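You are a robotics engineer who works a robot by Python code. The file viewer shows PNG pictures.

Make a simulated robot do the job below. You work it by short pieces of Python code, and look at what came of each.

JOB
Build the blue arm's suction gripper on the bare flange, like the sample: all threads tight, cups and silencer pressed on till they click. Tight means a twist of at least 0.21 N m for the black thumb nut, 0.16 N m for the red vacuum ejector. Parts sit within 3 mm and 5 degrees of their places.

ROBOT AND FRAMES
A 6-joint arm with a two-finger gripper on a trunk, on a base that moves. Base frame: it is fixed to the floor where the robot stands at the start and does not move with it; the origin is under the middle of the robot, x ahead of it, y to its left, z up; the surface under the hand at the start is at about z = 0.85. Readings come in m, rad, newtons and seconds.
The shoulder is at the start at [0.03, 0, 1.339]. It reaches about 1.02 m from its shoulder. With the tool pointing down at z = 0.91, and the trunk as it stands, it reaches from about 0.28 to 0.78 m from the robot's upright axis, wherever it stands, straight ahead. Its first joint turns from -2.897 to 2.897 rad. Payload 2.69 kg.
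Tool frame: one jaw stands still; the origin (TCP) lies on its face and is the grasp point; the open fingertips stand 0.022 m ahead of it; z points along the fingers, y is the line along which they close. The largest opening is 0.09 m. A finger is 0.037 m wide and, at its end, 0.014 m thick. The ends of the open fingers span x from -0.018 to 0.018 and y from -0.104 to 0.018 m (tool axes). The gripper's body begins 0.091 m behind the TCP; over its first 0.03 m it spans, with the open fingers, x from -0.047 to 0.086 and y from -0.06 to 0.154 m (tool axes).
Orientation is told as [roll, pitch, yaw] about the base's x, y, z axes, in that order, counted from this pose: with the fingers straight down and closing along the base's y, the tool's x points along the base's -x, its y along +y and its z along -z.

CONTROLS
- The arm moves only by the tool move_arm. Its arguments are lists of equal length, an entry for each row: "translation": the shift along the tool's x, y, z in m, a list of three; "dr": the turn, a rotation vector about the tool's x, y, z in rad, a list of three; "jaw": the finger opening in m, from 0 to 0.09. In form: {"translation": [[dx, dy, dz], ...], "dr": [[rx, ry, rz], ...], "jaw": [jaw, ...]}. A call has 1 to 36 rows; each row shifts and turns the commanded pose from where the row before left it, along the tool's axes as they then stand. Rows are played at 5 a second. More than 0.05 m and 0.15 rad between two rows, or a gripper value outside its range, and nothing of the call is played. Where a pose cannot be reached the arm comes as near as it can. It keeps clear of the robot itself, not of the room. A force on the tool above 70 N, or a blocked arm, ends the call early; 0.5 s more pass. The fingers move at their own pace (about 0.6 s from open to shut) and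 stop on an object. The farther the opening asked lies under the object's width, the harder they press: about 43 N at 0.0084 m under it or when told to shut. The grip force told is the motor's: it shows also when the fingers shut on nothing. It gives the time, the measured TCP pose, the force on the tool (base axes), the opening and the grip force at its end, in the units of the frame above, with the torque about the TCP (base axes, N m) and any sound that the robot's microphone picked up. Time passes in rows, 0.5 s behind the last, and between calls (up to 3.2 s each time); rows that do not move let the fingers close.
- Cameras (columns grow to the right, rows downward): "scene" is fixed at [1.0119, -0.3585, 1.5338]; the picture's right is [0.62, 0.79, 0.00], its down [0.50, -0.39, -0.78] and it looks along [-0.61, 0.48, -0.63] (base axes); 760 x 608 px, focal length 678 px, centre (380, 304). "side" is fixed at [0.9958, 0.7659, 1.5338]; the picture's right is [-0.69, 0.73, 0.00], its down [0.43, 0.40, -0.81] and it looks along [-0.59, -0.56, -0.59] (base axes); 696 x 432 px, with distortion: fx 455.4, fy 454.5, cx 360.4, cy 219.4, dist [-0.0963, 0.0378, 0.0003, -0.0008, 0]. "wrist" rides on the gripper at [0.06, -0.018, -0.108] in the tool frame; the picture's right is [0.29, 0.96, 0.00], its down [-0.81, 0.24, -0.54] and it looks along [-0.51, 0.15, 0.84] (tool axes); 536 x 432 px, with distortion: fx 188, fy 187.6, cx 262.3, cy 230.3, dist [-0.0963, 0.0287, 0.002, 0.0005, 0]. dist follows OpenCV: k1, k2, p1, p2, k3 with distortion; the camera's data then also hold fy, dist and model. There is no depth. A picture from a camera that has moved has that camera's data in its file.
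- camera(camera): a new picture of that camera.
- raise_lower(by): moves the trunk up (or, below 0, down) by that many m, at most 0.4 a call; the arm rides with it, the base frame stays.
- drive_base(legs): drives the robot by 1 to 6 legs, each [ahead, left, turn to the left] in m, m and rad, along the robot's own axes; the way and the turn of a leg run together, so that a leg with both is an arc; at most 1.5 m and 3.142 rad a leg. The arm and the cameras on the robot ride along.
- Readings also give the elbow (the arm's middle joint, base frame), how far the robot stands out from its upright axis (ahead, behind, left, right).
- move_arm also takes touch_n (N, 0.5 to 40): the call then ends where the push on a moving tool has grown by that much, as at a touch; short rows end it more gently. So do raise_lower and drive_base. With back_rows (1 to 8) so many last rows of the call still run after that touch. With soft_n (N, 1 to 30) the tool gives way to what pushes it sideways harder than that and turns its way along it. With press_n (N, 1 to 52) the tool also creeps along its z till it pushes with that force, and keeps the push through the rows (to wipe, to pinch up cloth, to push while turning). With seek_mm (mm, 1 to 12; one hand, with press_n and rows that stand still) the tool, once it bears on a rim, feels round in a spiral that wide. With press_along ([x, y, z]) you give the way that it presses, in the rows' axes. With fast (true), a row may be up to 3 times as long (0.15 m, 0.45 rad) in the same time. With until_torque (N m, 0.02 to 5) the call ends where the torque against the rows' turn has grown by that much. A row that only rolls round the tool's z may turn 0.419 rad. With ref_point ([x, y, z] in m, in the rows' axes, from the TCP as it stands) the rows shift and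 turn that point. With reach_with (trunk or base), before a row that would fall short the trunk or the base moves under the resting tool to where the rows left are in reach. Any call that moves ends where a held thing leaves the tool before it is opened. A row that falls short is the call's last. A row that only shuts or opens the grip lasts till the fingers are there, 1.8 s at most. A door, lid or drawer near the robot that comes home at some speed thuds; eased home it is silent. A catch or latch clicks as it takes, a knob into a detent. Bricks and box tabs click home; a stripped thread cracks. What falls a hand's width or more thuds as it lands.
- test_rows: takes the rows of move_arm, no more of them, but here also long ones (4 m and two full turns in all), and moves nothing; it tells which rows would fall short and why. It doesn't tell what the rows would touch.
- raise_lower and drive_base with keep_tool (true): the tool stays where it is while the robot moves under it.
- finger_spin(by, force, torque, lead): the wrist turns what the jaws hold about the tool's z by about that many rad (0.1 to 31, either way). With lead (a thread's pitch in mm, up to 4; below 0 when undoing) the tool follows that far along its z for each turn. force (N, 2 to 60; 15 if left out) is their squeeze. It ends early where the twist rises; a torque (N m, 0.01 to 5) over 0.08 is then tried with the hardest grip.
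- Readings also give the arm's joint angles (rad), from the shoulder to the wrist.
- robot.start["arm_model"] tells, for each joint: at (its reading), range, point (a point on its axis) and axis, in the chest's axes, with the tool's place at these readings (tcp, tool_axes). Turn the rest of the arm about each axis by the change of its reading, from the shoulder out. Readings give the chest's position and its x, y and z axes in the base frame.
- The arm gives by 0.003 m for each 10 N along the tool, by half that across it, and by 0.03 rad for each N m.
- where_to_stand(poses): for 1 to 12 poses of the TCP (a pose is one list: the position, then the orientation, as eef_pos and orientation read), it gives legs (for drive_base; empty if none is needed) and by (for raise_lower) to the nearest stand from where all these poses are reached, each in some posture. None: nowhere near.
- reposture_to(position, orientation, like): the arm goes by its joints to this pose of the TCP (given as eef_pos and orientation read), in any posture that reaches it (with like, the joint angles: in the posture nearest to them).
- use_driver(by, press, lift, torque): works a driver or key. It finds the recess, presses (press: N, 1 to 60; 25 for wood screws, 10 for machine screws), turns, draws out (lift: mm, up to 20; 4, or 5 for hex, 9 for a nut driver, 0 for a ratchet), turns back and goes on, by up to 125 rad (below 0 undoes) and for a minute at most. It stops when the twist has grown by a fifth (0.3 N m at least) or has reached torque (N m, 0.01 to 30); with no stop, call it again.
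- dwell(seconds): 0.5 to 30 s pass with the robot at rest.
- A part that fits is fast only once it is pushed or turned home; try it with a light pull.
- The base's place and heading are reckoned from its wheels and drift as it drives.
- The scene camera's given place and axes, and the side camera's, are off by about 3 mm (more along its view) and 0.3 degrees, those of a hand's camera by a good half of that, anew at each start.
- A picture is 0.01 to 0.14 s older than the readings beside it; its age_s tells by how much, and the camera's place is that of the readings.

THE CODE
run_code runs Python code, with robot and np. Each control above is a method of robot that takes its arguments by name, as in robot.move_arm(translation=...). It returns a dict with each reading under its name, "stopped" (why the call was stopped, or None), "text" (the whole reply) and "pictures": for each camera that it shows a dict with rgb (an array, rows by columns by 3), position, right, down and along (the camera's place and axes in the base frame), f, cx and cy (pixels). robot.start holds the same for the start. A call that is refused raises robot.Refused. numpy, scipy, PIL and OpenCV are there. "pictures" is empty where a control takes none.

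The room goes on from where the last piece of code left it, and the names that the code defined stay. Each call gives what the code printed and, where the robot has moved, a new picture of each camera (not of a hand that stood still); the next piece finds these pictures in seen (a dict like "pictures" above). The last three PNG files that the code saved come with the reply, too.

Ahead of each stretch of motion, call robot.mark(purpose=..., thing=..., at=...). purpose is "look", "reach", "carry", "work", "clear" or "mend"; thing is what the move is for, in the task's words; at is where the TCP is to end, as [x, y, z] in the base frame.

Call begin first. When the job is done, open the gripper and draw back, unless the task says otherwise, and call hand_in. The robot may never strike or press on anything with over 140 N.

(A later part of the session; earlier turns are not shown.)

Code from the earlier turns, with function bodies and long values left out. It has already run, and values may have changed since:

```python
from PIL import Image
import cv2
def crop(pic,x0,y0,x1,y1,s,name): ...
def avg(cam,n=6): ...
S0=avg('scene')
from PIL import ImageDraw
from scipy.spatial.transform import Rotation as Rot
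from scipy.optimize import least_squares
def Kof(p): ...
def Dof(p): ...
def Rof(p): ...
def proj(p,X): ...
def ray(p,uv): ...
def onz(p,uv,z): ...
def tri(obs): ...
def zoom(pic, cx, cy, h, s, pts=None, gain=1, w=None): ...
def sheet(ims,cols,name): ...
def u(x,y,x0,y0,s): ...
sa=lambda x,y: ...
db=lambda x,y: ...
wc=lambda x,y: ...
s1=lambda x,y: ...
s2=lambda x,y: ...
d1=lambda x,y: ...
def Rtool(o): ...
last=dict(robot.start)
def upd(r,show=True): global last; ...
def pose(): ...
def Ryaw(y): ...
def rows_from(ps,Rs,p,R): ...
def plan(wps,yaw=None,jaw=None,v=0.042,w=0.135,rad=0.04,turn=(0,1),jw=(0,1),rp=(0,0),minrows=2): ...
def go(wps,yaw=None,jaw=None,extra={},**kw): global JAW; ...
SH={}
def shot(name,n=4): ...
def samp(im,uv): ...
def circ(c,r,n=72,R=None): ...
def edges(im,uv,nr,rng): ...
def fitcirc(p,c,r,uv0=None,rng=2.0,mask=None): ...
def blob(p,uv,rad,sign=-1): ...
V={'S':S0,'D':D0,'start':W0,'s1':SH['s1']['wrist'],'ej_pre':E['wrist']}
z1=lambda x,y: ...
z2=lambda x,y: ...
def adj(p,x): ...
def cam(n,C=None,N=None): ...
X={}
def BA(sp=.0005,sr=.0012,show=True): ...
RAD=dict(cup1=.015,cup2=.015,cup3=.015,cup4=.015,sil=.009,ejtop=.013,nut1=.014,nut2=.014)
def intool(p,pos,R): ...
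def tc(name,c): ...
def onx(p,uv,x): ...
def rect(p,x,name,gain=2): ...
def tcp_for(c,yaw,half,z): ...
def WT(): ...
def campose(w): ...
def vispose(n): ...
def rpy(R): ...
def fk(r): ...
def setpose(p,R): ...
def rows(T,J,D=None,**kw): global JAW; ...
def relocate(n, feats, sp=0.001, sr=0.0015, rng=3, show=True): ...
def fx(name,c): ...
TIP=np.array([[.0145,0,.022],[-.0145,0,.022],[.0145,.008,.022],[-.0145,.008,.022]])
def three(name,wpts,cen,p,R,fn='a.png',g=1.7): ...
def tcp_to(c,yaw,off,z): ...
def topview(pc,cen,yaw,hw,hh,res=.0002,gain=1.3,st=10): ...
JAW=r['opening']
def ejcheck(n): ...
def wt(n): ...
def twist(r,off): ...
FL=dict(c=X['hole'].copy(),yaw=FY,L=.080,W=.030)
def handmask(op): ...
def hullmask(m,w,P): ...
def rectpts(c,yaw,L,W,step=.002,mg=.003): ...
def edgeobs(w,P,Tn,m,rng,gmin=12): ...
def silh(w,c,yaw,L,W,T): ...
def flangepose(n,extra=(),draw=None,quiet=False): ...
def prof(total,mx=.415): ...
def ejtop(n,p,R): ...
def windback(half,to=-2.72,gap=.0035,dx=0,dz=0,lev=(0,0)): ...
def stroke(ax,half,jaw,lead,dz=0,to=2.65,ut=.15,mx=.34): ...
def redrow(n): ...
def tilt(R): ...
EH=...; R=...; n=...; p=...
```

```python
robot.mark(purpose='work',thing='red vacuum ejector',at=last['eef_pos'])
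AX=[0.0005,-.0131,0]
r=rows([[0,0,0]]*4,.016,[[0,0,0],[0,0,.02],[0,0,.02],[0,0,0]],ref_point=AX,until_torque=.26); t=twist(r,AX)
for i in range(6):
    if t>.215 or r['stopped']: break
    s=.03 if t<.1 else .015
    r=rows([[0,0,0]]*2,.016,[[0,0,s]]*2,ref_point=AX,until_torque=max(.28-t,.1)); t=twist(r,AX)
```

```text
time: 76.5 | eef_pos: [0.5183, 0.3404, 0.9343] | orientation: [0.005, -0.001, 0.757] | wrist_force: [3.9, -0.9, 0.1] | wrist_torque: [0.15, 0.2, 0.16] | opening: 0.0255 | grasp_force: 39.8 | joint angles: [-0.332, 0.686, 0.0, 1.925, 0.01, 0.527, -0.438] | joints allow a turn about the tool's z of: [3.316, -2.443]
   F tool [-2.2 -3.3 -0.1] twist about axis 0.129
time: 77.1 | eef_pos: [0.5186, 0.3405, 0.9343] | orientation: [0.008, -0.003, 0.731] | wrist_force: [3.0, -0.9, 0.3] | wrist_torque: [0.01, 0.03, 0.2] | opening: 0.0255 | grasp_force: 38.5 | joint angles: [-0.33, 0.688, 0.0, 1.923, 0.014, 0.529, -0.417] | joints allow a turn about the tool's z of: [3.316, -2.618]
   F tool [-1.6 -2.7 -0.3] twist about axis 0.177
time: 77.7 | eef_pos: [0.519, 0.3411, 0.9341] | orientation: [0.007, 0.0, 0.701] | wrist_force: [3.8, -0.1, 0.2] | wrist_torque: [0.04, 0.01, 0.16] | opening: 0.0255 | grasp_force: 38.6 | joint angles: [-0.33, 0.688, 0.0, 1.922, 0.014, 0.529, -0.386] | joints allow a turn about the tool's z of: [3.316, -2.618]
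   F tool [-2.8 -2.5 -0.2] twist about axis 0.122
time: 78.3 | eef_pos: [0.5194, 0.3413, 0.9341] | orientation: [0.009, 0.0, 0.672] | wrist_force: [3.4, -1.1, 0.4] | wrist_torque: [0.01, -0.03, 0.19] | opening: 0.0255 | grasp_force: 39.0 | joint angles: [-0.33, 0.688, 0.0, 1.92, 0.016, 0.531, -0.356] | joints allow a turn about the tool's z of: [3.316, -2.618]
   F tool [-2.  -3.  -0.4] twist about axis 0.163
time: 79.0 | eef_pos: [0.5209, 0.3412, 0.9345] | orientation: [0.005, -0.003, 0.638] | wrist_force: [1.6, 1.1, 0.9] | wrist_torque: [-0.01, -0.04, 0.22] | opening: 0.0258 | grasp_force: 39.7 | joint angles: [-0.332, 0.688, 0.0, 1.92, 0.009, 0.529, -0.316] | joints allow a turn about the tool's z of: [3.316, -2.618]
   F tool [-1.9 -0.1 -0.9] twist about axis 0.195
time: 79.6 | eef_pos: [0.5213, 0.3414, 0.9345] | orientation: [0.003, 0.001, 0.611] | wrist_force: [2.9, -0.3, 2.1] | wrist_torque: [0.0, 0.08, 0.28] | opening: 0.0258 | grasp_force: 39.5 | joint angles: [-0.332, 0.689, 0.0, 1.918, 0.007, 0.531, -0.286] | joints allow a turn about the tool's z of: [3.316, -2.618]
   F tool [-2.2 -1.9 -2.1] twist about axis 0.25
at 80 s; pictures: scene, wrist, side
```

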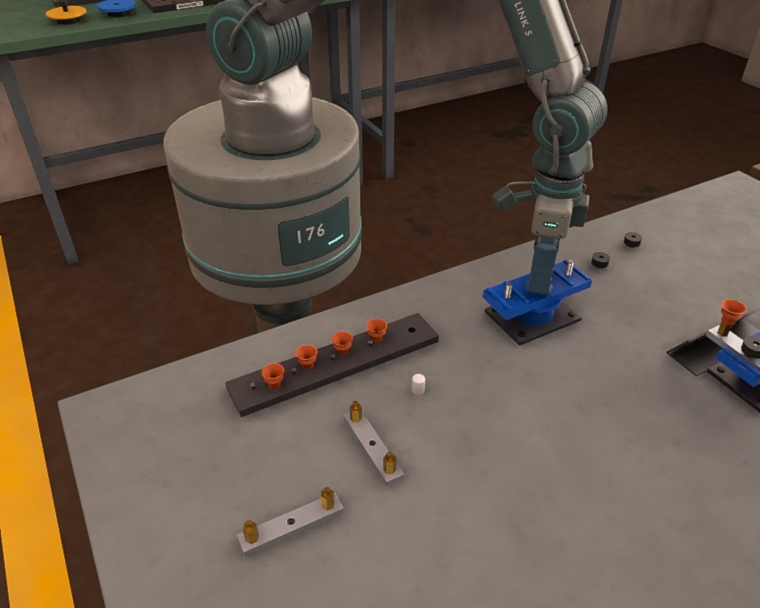

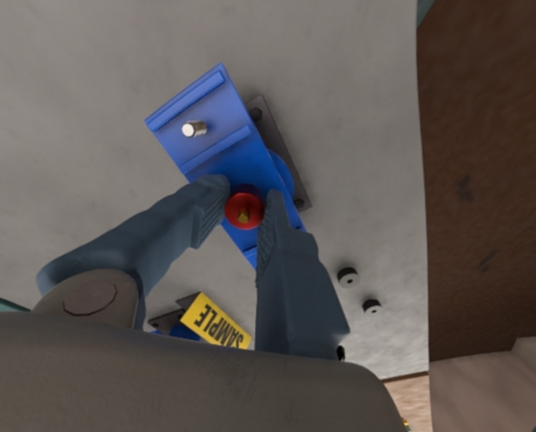

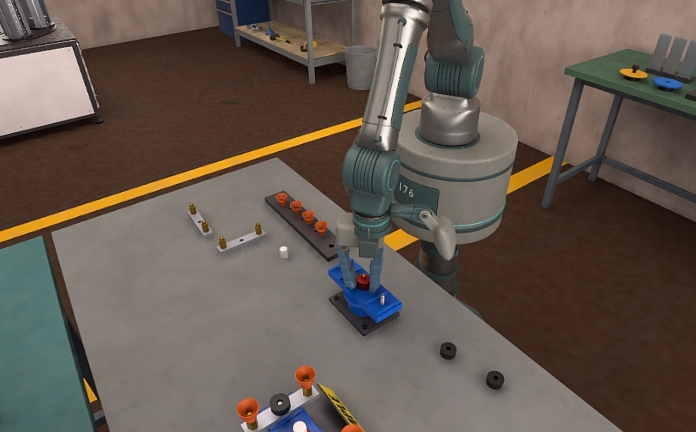

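```python
def meantwist(AX,n=4):
    o=[]
    for i in range(n):
        r=upd(robot.dwell(seconds=.5),False); o.append(twist(r,AX))
    print('mean twist',np.mean(o)); return np.mean(o)
meantwist(AX); print(last['text'])
```

```text
F tool [-2.4 -2.3 -0.8] twist about axis 0.198
   F tool [-2.6 -2.1 -0.6] twist about axis 0.205
   F tool [-2.4 -2.  -0.7] twist about axis 0.208
   F tool [-2.2 -1.8 -0.9] twist about axis 0.16
mean twist 0.192625074956978
time: 81.6
eef_pos: [0.5213, 0.3414, 0.9345]
orientation: [0.002, 0.0, 0.608]
wrist_force: [3.6, 0.0, 1.0]
mean force: [2.85, -0.26, 0.9]
wrist_torque: [-0.01, 0.05, 0.19]
opening: 0.0258
grasp_force: 39.6
joint angles: [-0.333, 0.689, 0.0, 1.918, 0.007, 0.531, -0.283]
elbow: [0.3061, 0.2634, 1.4779]
trunk travel left (down, up): [-0.258, 0.282]
robot x, y, heading: [-0.0013, 0.1742, -0.0]
stands out: [0.578, 0.27, 0.33, 0.27]
chest position: [0.006, 0.1735, 1.1888]
chest axes: [[1.0, -0.0015, -0.0035], [0.0015, 1.0, -0.0009], [0.0035, 0.0009, 1.0]]
at 82 s; pictures: scene, wrist, side
```

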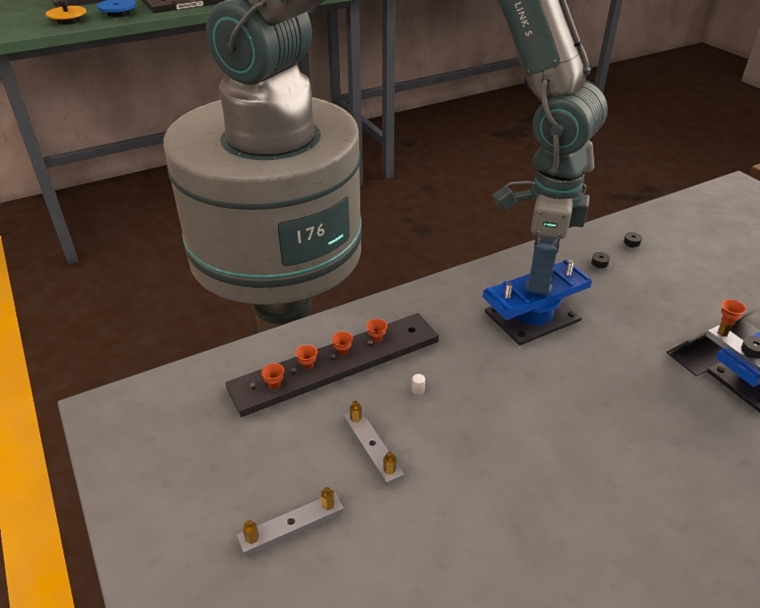

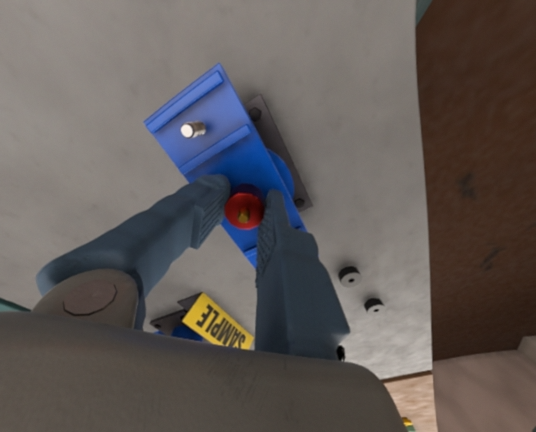

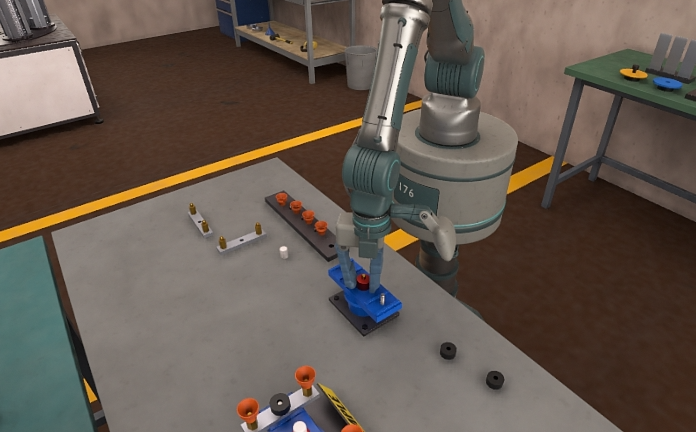

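```python
r=rows([[0,0,0]]*6,.016,[[0,0,.025]]*4+[[0,0,0]]*2,ref_point=AX,until_torque=.15); twist(r,AX); meantwist(AX,2)
n='ej_tight'; shot(n); print(redrow(n))
sheet([topview(cam('S'),X['barAhole'],-.174,.065,.03,res=.0001,gain=1.4),topview(cam('S'),X['barBhole'],1.385,.065,.03,res=.0001,gain=1.4)],1,'a.png')
sheet([topview(cam('s1'),X['barAhole'],-.174,.065,.03,res=.0001,gain=1.),topview(cam('s1'),X['barBhole'],1.385,.065,.03,res=.0001,gain=1.)],1,'b.png')
print({k:X[k] for k in X if k.startswith('bar')})
```

```text
time: 83.3 | eef_pos: [0.5226, 0.3424, 0.9348] | orientation: [0.007, 0.001, 0.508] | wrist_force: [3.0, -1.1, 0.1] | mean force: [3.24, -2.31, 0.41] | wrist_torque: [-0.02, 0.02, 0.28] | opening: 0.0258 | grasp_force: 40.1 | joint angles: [-0.332, 0.693, 0.0, 1.911, 0.01, 0.539, -0.187] | joints allow a turn about the tool's z of: [3.142, -2.793]
   F tool [-1.7 -3.6 -0.4] twist about axis 0.256
   F tool [-1.8 -3.8  0.2] twist about axis 0.165
   F tool [-1.9 -3.3  0.1] twist about axis 0.183
mean twist 0.17419330577536837
ej_tight cam in tool [ 0.0605 -0.0179 -0.1083] [-0.5113  0.1539  0.8455]
289.4763779527559
{'barA_f': array([ 0.6194, -0.0325,  0.887 ]), 'barA_n': array([ 0.5287, -0.0161,  0.887 ]), 'barAhole': array([ 0.5753, -0.0245,  0.8574]), 'barB_l': array([ 0.614 , -0.1192,  0.887 ]), 'barB_r': array([ 0.5966, -0.2095,  0.887 ]), 'barBhole': array([ 0.6065, -0.1652,  0.8574])}
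at 84 s; pictures: scene, wrist, side, a.png, b.png
```

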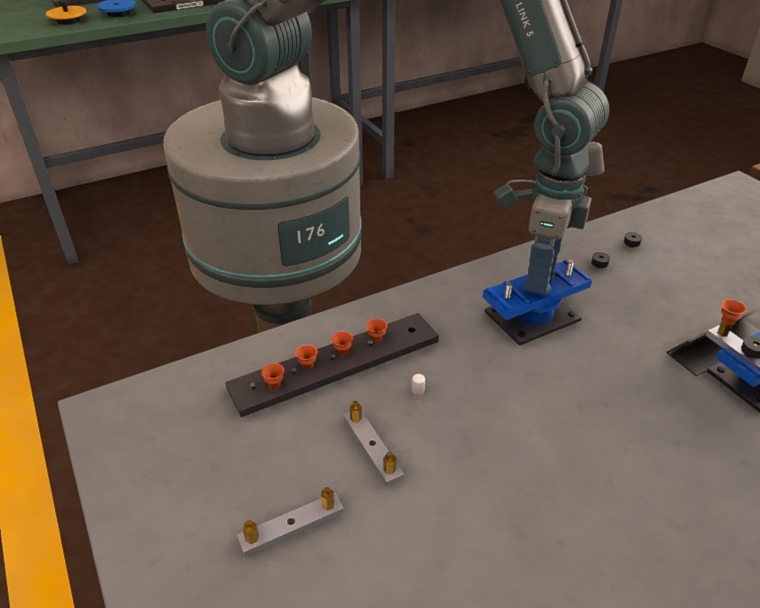

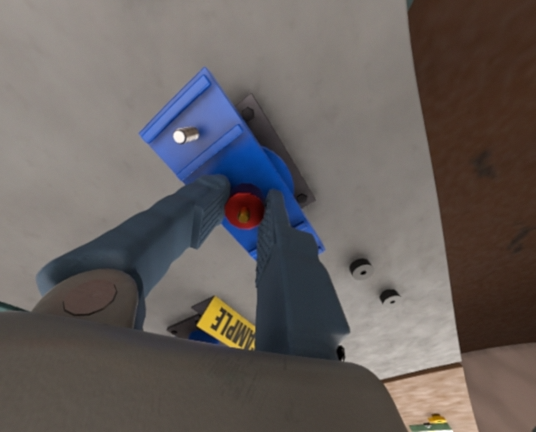

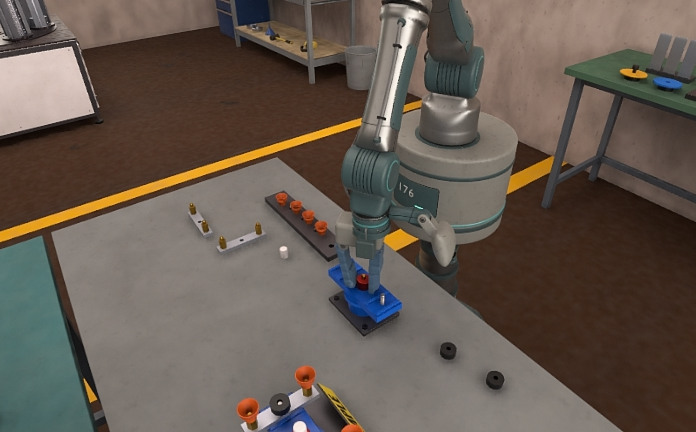

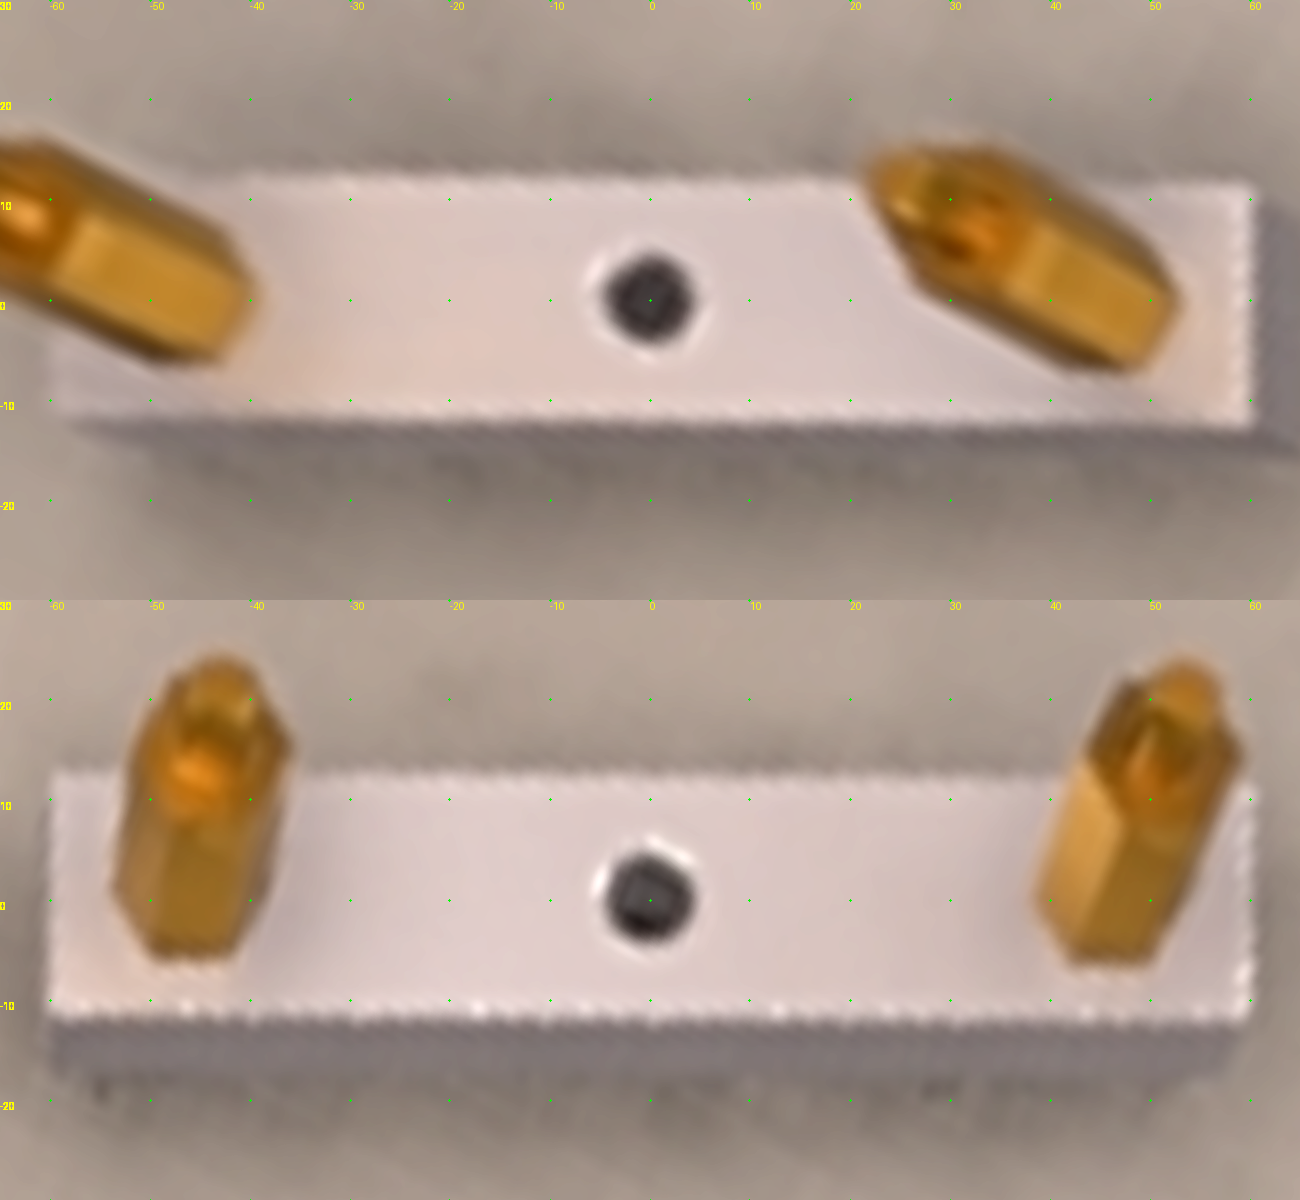

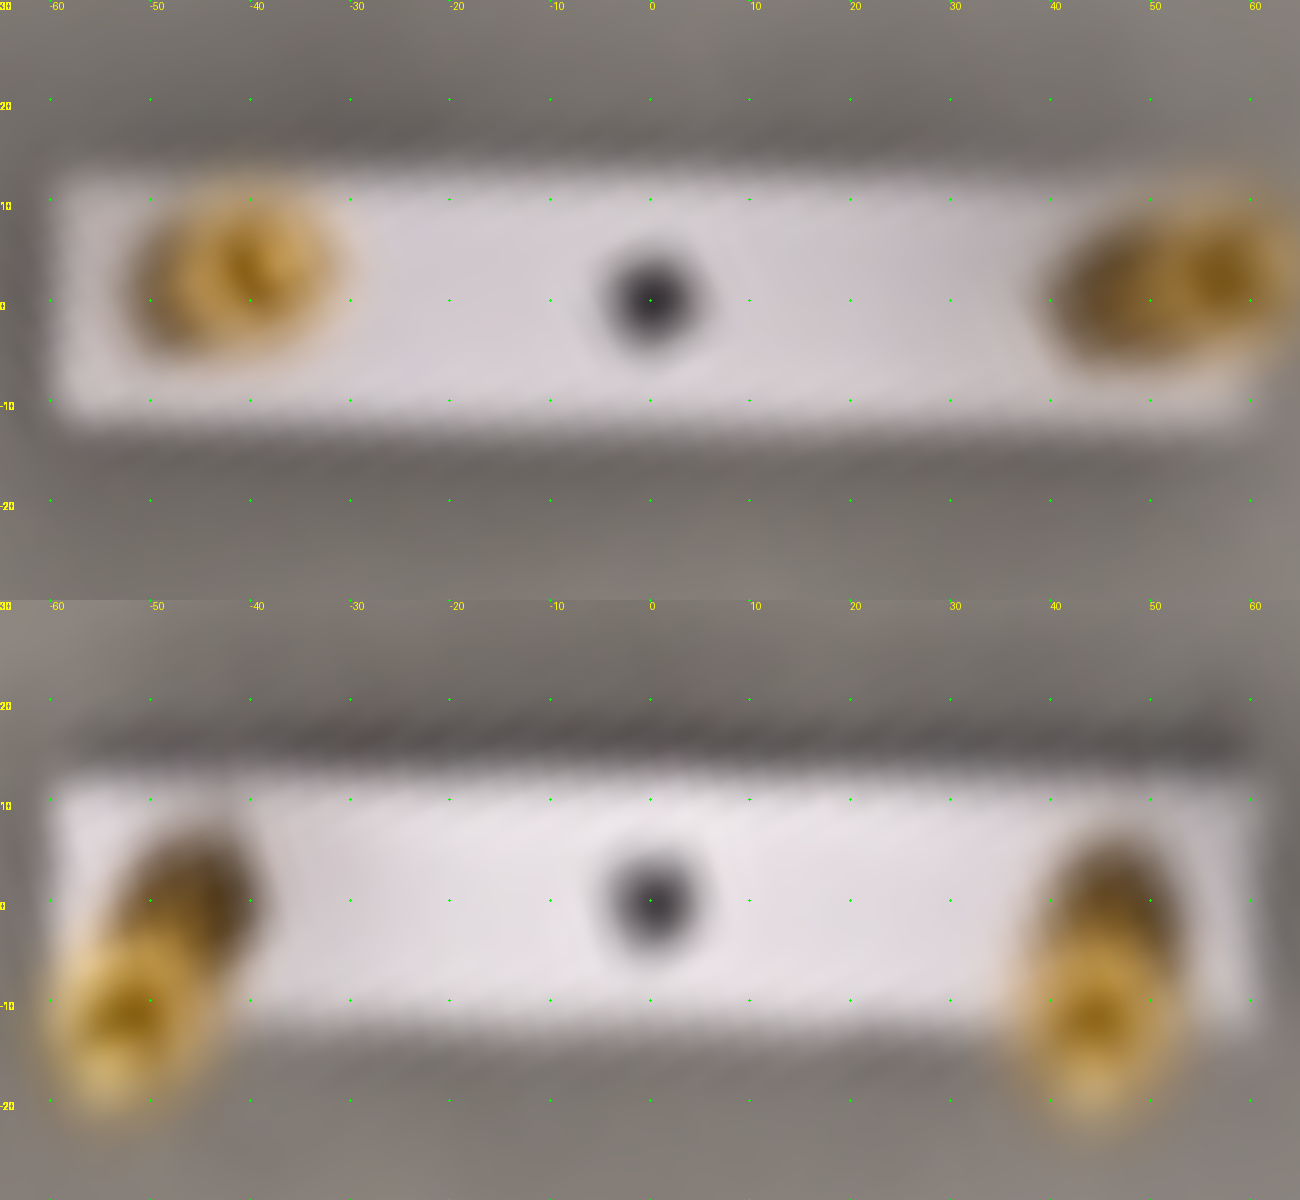

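```python
def tcv(n,c):
    p,R=vispose(n); return intool(fx(n,c),p,R)
def rect2(p,x,gain=2,cap=None):
    ys=np.arange(-.06,.02,.00016); zs=np.arange(-.03,.04,.00016); Y,Z=np.meshgrid(ys,zs); k=1/.16
    uv=proj(p,np.c_[Y.ravel()*0+x,Y.ravel(),Z.ravel()]).reshape(*Y.shape,2).astype(np.float32)
    I=Image.fromarray(np.clip(cv2.remap(p['rgb'],uv[...,0],uv[...,1],cv2.INTER_CUBIC)*float(gain),0,255).astype(np.uint8)); d=ImageDraw.Draw(I)
    for y in range(-60,20,10):
        d.text(((y+60)*k,0),str(y),fill='yellow')
        for z in range(-30,40,10): d.ellipse([(y+60)*k-1,(z+30)*k-1,(y+60)*k+1,(z+30)*k+1],fill='red'); d.text((0,(z+30)*k),str(z),fill='yellow')
    return I
def caphull(w,y,z,r,h):
    S=Rot.random(1500,random_state=1).apply([r,0,0]); uv=proj(w,np.r_[S+[h,y,z],S+[-h,y,z]]).astype(np.float32); return cv2.convexHull(uv)[:,0]
views=[(wt('ej_hov'),1.6),(tcv('ej_hov','scene'),1.8),(tcv('ej_hov','side'),1.5),(tcv('ej_s2','side'),1.5),(tcv('ej_g2','scene'),1.8),(tcv('ej_grip','scene'),1.8)]
ims=[]
for w,g in views:
    c=proj(w,[0,-.025,.012])[0]; s=6 if w['f']<200 else (12 if w['f']>600 else 16)
    ims.append(zoom(w,*c,240//s,s,np.r_[caphull(w,-.0335,.0115,.0074,.0115),proj(w,TIP)],g))
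sheet(ims,3,'a.png')
```

```text
at 84 s; pictures: a.png
```

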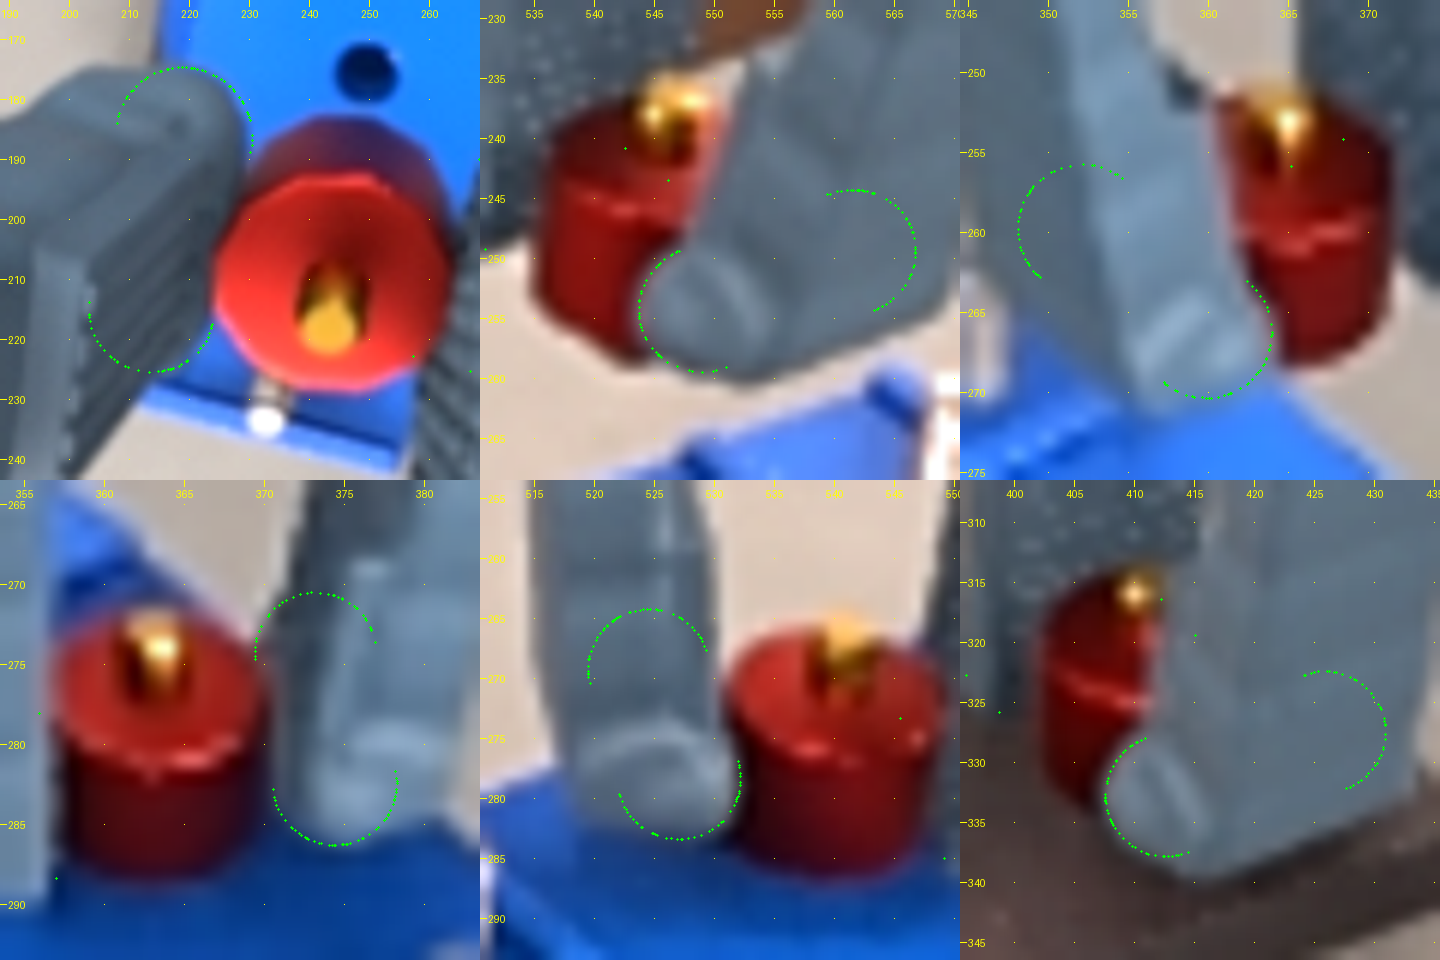

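```python
ROLL=.095
def barpose(hole,yaw,gap,up):
    Rr=Rtool([ROLL,0,yaw]); ey=np.array([-np.sin(yaw),np.cos(yaw),0])
    return hole+ey*(.012+gap)+[0,0,up]-Rr@np.array([0,0,.0155])
OCC=[np.r_[circ(X['hole'],.016),circ(X['hole']+[0,0,.03],.016)]]
p,R=campose(SH['ej_tight']['wrist'])
robot.mark(purpose='clear',thing='red vacuum ejector',at=(p+R@[0,.002,0]).tolist())
rows([[0,.002,0]],.031)
setpose(p+R@[0,.002,0],R)
yA=-.181; tgt=barpose(X['barAhole'],yA,.003,.025)
robot.mark(purpose='reach',thing='first cup bar',at=tgt.tolist())
q=pose()[0]
go([[q[0],q[1],.995],[tgt[0],tgt[1],.965],tgt],yaw=yA,rp=(ROLL,0),turn=(.1,.9),rad=.04)
n='A_pre'; d=shot(n); V[n]=d['wrist']
zoom(V[n],245,185,110,4,proj(cam(n),[X[k] for k in('barAhole','barA_n','barA_f','sil','barBhole')]),1.2,w=150).save('a.png')
```

```text
time: 85.4 | eef_pos: [0.5187, 0.3436, 0.9353] | orientation: [0.007, 0.005, 0.503] | wrist_force: [-1.2, 0.2, 0.0] | wrist_torque: [-0.02, 0.04, 0.02] | opening: 0.0309 | grasp_force: 0.0 | joint angles: [-0.337, 0.691, 0.0, 1.913, 0.01, 0.539, -0.173] | joints allow a turn about the tool's z of: [3.142, -2.793]
time: 89.5 | eef_pos: [0.5726, -0.0112, 0.8992] | orientation: [0.095, -0.005, -0.182] | wrist_force: [0.5, 0.9, -0.7] | wrist_torque: [0.0, -0.04, -0.01] | opening: 0.0309 | grasp_force: 0.1 | joint angles: [0.365, 0.846, 0.0, 1.707, 0.166, 0.604, -0.323] | joints allow a turn about the tool's z of: [3.316, -2.618]
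   rows 14 err mm [-5.1169 -0.0427  1.3376]
A_pre cam in tool [ 0.0582 -0.0179 -0.1083] [-0.5148  0.1556  0.8431]
at 89 s; pictures: scene, wrist, side, a.png
```

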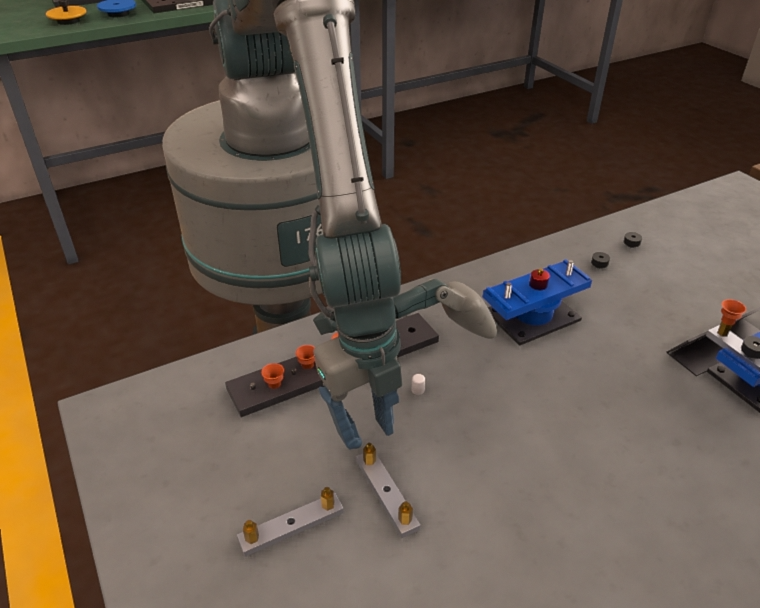

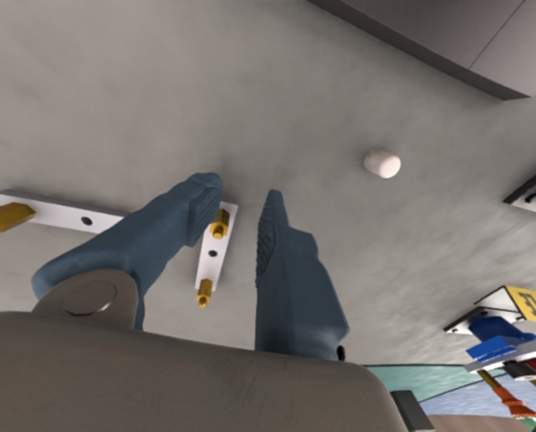

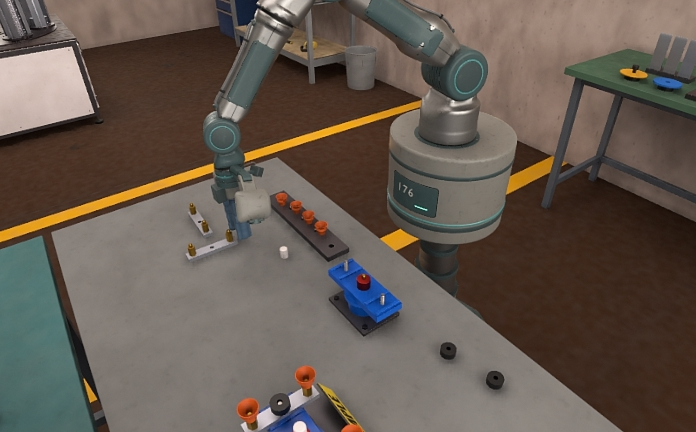

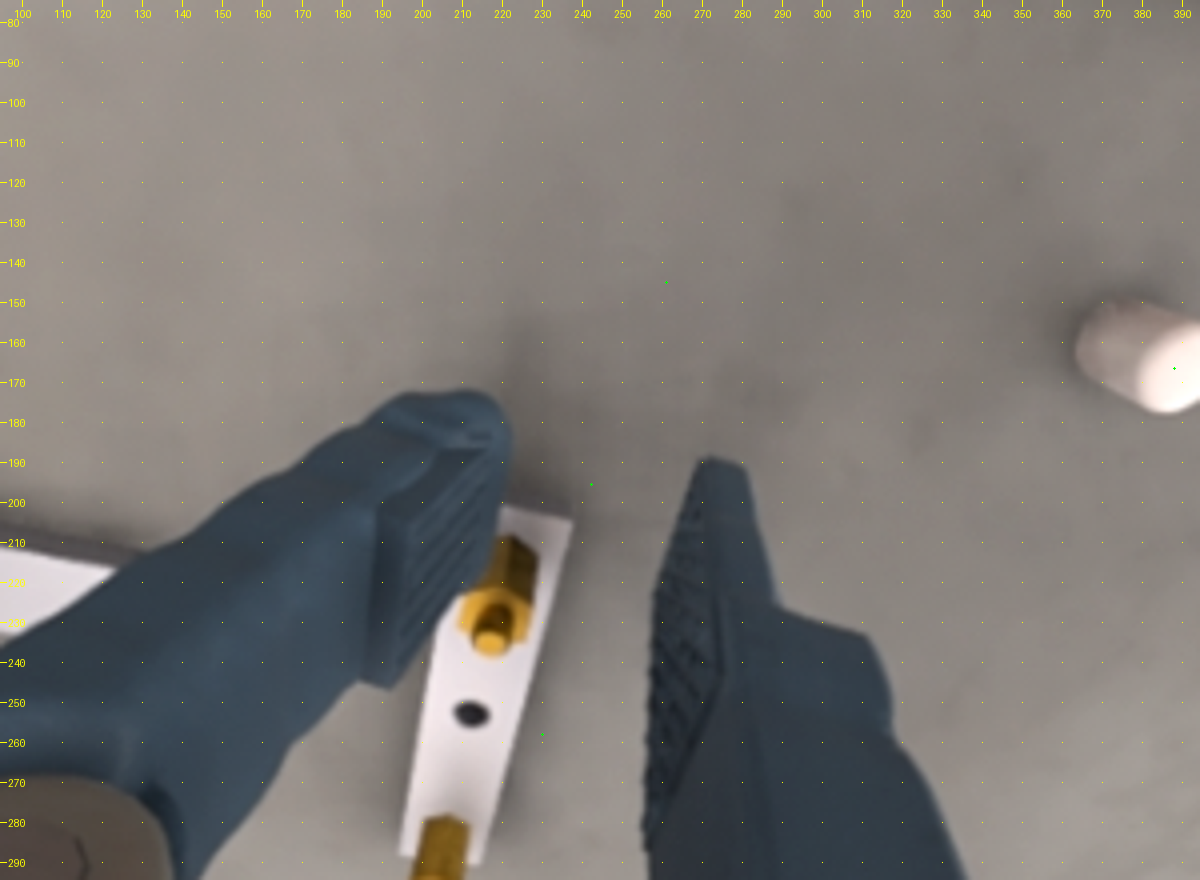

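```python
def fitbar(ws,c,yaw,masks=None,fitz=False):
    x=np.array([c[0],c[1],c[2],yaw]); z0=c[2]
    for rng in(3,1.5,1.):
        ob=[]
        for i,w in enumerate(ws):
            m=np.zeros(w['rgb'].shape[:2],np.uint8) if masks is None or masks[i] is None else masks[i].copy()
            ex=np.array([np.cos(x[3]),np.sin(x[3]),0])
            for s in(-1,1): hullmask(m,w,np.r_[circ(x[:3]+s*.046*ex,.010),circ(x[:3]+s*.046*ex+[0,0,.03],.009)])
            P,Tn=rectpts(x[:3],x[3],.06,.012); ob.append(edgeobs(w,P,Tn,m,rng,20))
        f=lambda x:np.concatenate([[(x[2]-z0)/(.002 if fitz else .00002)]]+[((proj(w,rectpts(x[:3],x[3],.06,.0121)[0][ok])-q)*nr).sum(1) for w,(ok,q,nr) in zip(ws,ob)])
        s=least_squares(f,x,loss='soft_l1',f_scale=.3,x_scale=1e-3); x=s.x
    print('bar',x,len(s.fun),round(np.median(abs(s.fun)),2)); return x
n='A_pre'; p,R=relocate(n,['sil']); 
RAD['barBhole']=.0045; p,R=relocate(n,['barBhole'])
Sx=fx(n,'scene'); c=onz(Sx,blob(Sx,(387,489),5.5),.8574); print(c)
xa=fitbar([Sx],c,-.2)
cw=onz(cam(n),fitcirc(cam(n),c,.0045,rng=3)[0],.8574); print(cw)
xw=fitbar([cam(n)],cw,xa[3],[handmask(.031)])
df=np.abs(Sx['rgb'].astype(int)-S0['rgb']).sum(2); Image.fromarray(np.clip(df*2,0,255).astype(np.uint8)).save('a.png')
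```

```text
sil [389.5 167. ] [1.47 0.29] 8.79 0.11
A_pre vis [ 0.5744 -0.0119  0.899 ] [ 0.0956 -0.0056 -0.1825] corr [-0.8 -0.3  0.4 -0.1  0.3  0.2] res [-0.1 -0. ]
   barBhole [ 86.2 220.7] [1.55 0.43] 4.36 0.02
A_pre vis [ 0.5741 -0.0125  0.8995] [ 0.0957 -0.0054 -0.1839] corr [-1.3 -0.3 -0.3 -0.1  1.  -1.1] res [-0.   0.1 -0.1 -0.2]
[ 0.6401 -0.053   0.8574]
bar [ 0.64   -0.0531  0.8574 -0.2049] 104 0.06
[ 0.6403 -0.0532  0.8574]
bar [ 0.6403 -0.0532  0.8574 -0.2035] 84 0.09
at 89 s; pictures: a.png
```

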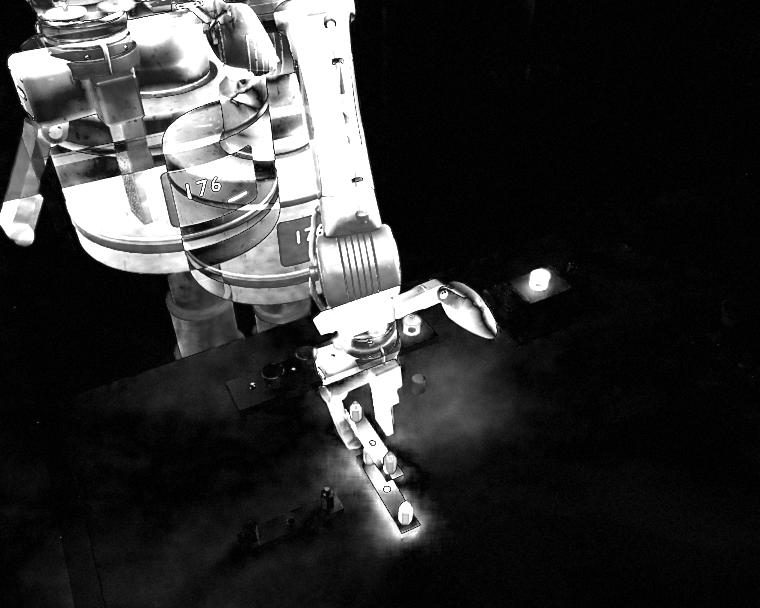

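```python
for k in('barAhole','barA_n','barA_f'): pass
cA=np.array([.6402,-.0532,.8574]); yA=-.204
setpose(p,R); tgt=barpose(cA,yA,.003,.016)
robot.mark(purpose='reach',thing='first cup bar',at=tgt.tolist())
go([[p[0],p[1],.932],[tgt[0],tgt[1],.932],tgt],yaw=yA,rp=(ROLL,-.002),rad=.02,v=.025)
n='A_pre2'; d=shot(n); V[n]=d['wrist']; p,R=relocate(n,['sil'])
xa=fitbar([fx(n,'side')],cA,yA)
cw=onz(cam(n),fitcirc(cam(n),cA,.0045,rng=3)[0],.8574); print(cw)
xw=fitbar([cam(n)],cw,yA,[handmask(.031)],fitz=True); print('hole in tool',(xw[:3]-p)@R)
```

```text
time: 91.4 | eef_pos: [0.6438, -0.0394, 0.8858] | orientation: [0.098, 0.001, -0.203] | wrist_force: [0.2, 0.8, -0.4] | wrist_torque: [-0.01, 0.0, 0.02] | opening: 0.0309 | grasp_force: 0.1 | joint angles: [0.367, 1.0, 0.0, 1.395, 0.14, 0.764, -0.269] | joints allow a turn about the tool's z of: [3.142, -2.618]
   rows 8 err mm [ 0.859   0.5508 -3.0301]
A_pre2 cam in tool [ 0.0598 -0.0182 -0.108 ] [-0.515   0.1552  0.843 ]
   sil [521.1  33.2] [-5.21  1.56] 8.95 0.4
A_pre2 vis [ 0.6438 -0.0385  0.8868] [ 0.099   0.0004 -0.2037] corr [ 0.8  0.5 -0.6 -0.  -0.4 -0.3] res [0. 0.]
bar [ 0.64   -0.0527  0.8574 -0.2011] 79 0.16
[ 0.6401 -0.0524  0.8574]
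bar [ 0.6406 -0.0524  0.857  -0.2043] 98 0.06
hole in tool [ 0.0004 -0.0172  0.0282]
at 91 s; pictures: scene, wrist, side
```

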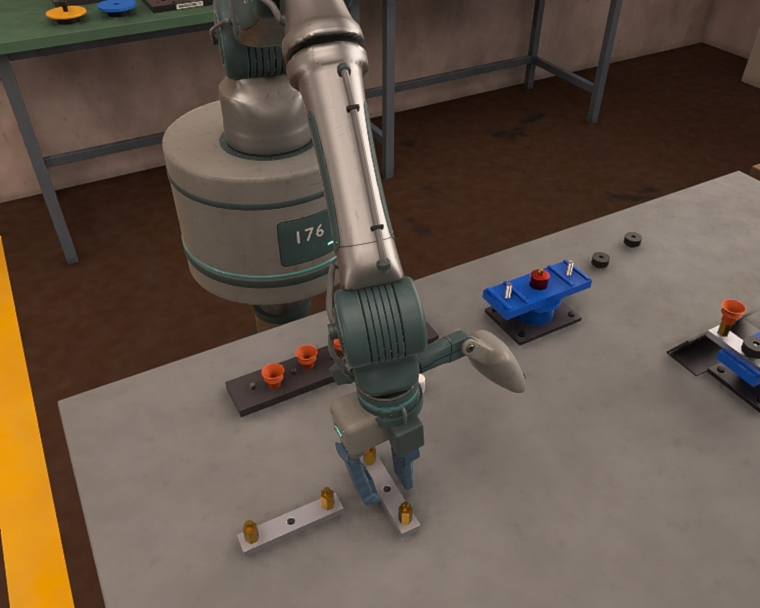

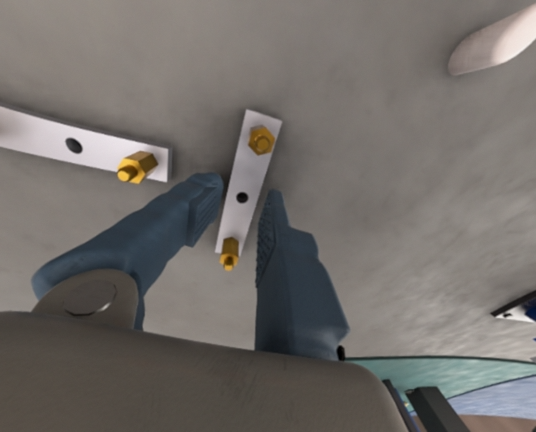

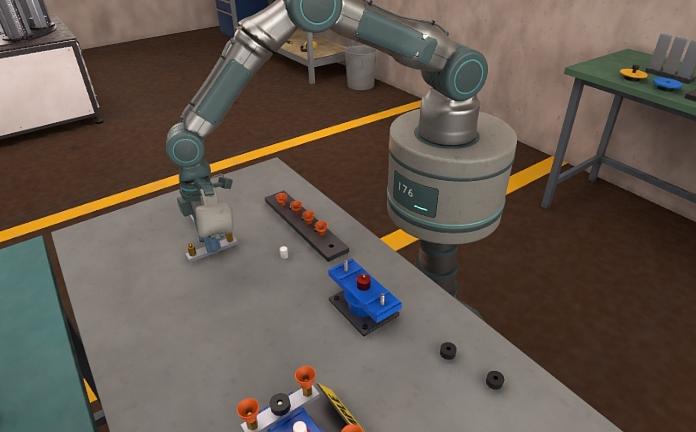

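```python
robot.mark(purpose='reach',thing='first cup bar',at=barpose(cA,yA,0,0).tolist())
dn=np.array([0,0,-1.])@R
T=[dn*.004+[.0002,-.001,0]]*2+[dn*.002]+[dn*.001]*6
rows(T,JAW,touch_n=3)
n='A_t'; d=shot(n); V[n]=d['wrist']; p,R=vispose(n)
xw=fitbar([cam(n)],cA,yA,[handmask(.031)],fitz=True); print('hole in tool',(xw[:3]-p)@R, p)
three(n,[cA],cA,p+cA-xw[:3],R,g=1.4)
```

```text
time: 94.0 | eef_pos: [0.6426, -0.0399, 0.8728] | orientation: [0.098, -0.001, -0.203] | wrist_force: [0.0, -0.1, -0.1] | wrist_torque: [-0.01, 0.0, -0.01] | opening: 0.0309 | grasp_force: 0.1 | joint angles: [0.37, 1.028, 0.0, 1.384, 0.141, 0.747, -0.274] | joints allow a turn about the tool's z of: [3.142, -2.618] | stopped in row 9: the force on the tool changed by as much as was asked; the commanded pose now lies on the row's line, as far along as the tool got
A_t cam in tool [ 0.0576 -0.0198 -0.1079] [-0.5136  0.1539  0.8441]
bar [ 0.6407 -0.0541  0.8581 -0.2024] 95 0.06
hole in tool [ 0.0012 -0.014   0.0131] [ 0.6444 -0.0419  0.8725]
at 94 s; pictures: scene, wrist, side, a.png
```

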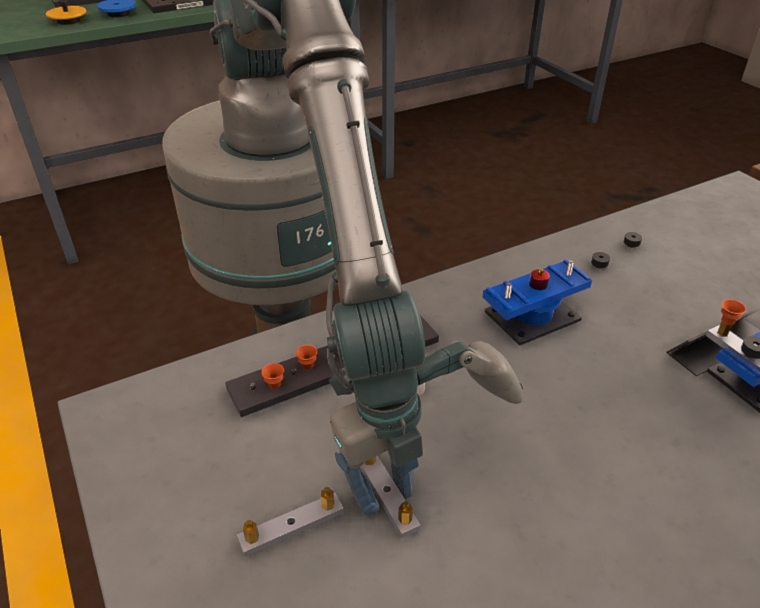

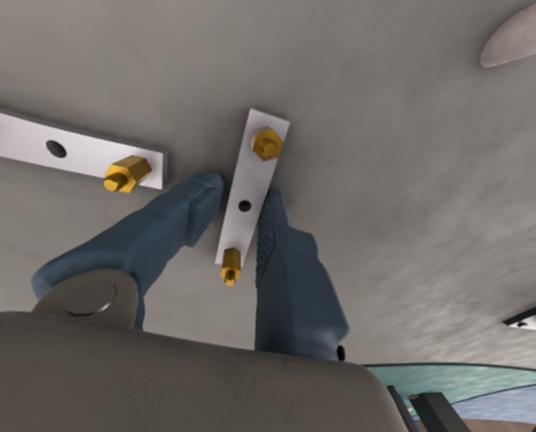

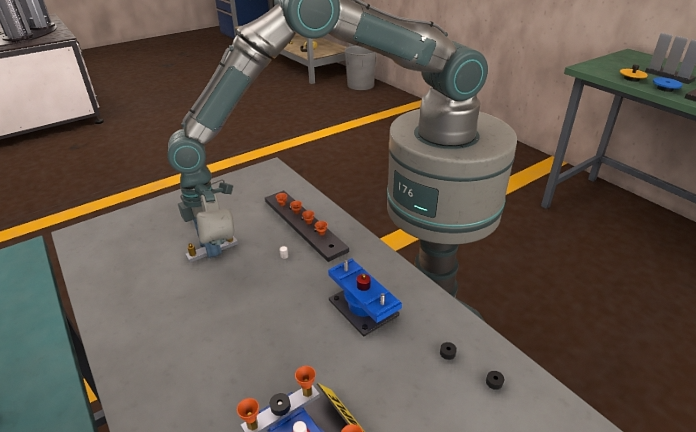

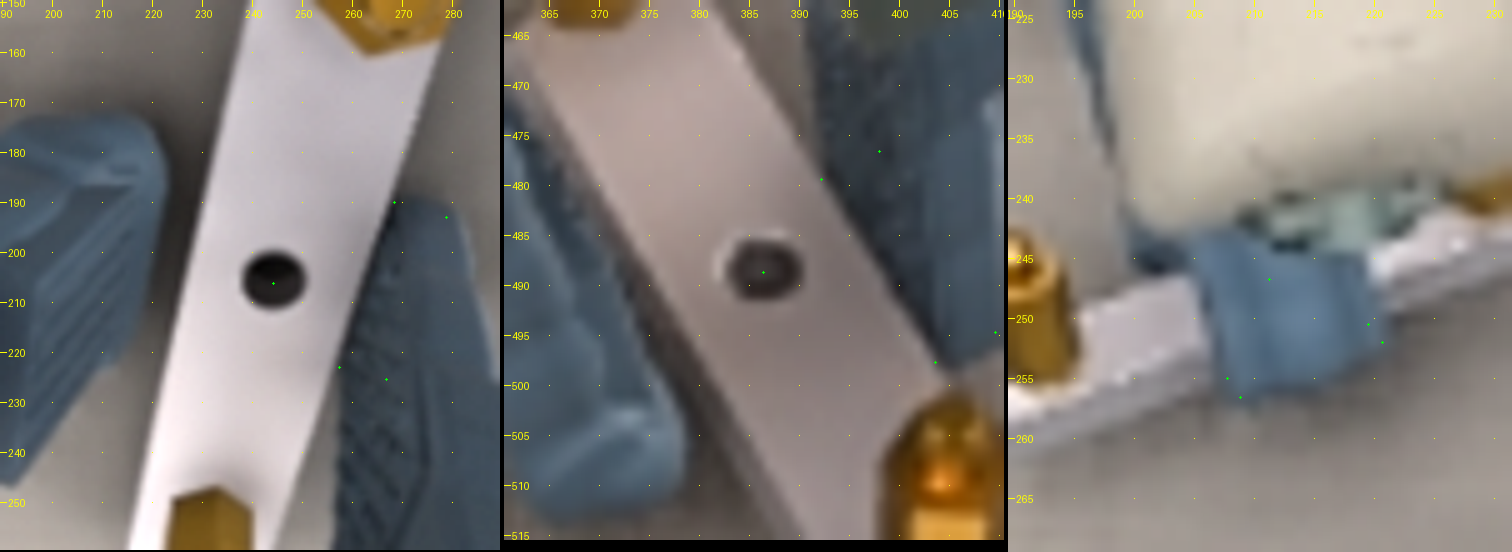

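```python
def barintool(n,guess=(0.001,-.012,.0137),roll=.098):
    w=wt(n); x=np.r_[guess,0,0,0]; B0=Rtool([roll,0,0]).T   # bar axes in tool
    def T(x,P): return P@(B0@Rot.from_rotvec(x[3:]).as_matrix()).T+x[:3]
    P,Tn=rectpts(np.zeros(3),0,.06,.0121); C=circ([0,0,0],.0044,24); P=np.r_[P,C]; Tn=np.r_[Tn,np.cross([0,0,1],C)/.0044]
    for s in(-1,1):
        C=circ([0,0,0],.0031,16); P=np.r_[P,C+[s*.046,0,NIPH]]; Tn=np.r_[Tn,np.cross([0,0,1],C)/.0031]
    nip=np.arange(len(P))>=len(P)-32
    for rng in(3,1.5,1.):
        m=handmask(SH[n]['open'])
        for s in(-1,1): hullmask(m,w,T(x,np.r_[circ([s*.046,0,0],.0095),circ([s*.046,0,.025],.009)]))
        ok,q,nr=edgeobs(w,T(x,P),T(x,Tn)-x[:3],m,rng,20)
        s=least_squares(lambda x:np.r_[(x[:3]-guess)/.003,x[3:]/.02,((proj(w,T(x,P[ok]))-q)*nr).sum(1)/.3],x,loss='soft_l1',x_scale=1e-3); x=s.x
    print('bar in tool',x,ok.sum(),round(np.median(abs(s.fun))*.3,2)); return x[:3],B0@Rot.from_rotvec(x[3:]).as_matrix()
NIPH=.030
exf=np.array([np.cos(FL['yaw']),np.sin(FL['yaw']),0]); eyf=np.array([-exf[1],exf[0],0]); YB=FL['yaw']-np.pi/2
print(X['hole']+.058*exf-X['stud2top'],X['hole']-.058*exf-X['stud1top'],YB)
p=p+cA-xw[:3]
robot.mark(purpose='reach',thing='first cup bar',at=barpose(cA,yA,0,0).tolist())
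r=rows([[0,-.0016,-.0004],[0,0,0]],[JAW,.0155])
if .021<r['opening']<.026:
    p=p+R@[0,-.0016,-.0004]; setpose(p,R)
    tgt=X['stud2top']+[0,0,.018]-Rtool([ROLL,0,YB])@[.001,-.012,.0137]
    robot.mark(purpose='carry',thing='first cup bar',at=tgt.tolist())
    go([[p[0],p[1],.975],[tgt[0],tgt[1],.995],tgt],yaw=YB,rp=(.097,0),rad=.045,v=.035)
    n='A_hov'; shot(n); hb,Rb=barintool(n)
```

```text
[-0.     -0.     -0.0241] [ 0.0001  0.0002 -0.0241] -0.16952290162358907
time: 94.8 | eef_pos: [0.6435, -0.0435, 0.8712] | orientation: [0.097, 0.0, -0.213] | wrist_force: [0.2, -0.1, -0.4] | wrist_torque: [-0.02, -0.05, 0.0] | opening: 0.0227 | grasp_force: 34.3 | joint angles: [0.374, 1.028, 0.0, 1.382, 0.143, 0.749, -0.271] | joints allow a turn about the tool's z of: [3.142, -2.618]
time: 99.1 | eef_pos: [0.5421, 0.4006, 0.9674] | orientation: [0.093, -0.002, -0.173] | wrist_force: [0.1, 0.5, -0.8] | wrist_torque: [0.02, 0.01, 0.03] | opening: 0.0227 | grasp_force: 33.7 | joint angles: [-0.387, 0.675, 0.0, 1.819, 0.14, 0.597, 0.445] | joints allow a turn about the tool's z of: [2.443, -3.316]
   rows 19 err mm [2.1221 3.192  0.9183]
A_hov cam in tool [ 0.06   -0.0192 -0.1075] [-0.5125  0.156   0.8444]
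bar in tool [ 0.0005 -0.0119  0.0136  0.0454  0.0117  0.0041] 80 0.11
at 99 s; pictures: scene, wrist, side
```

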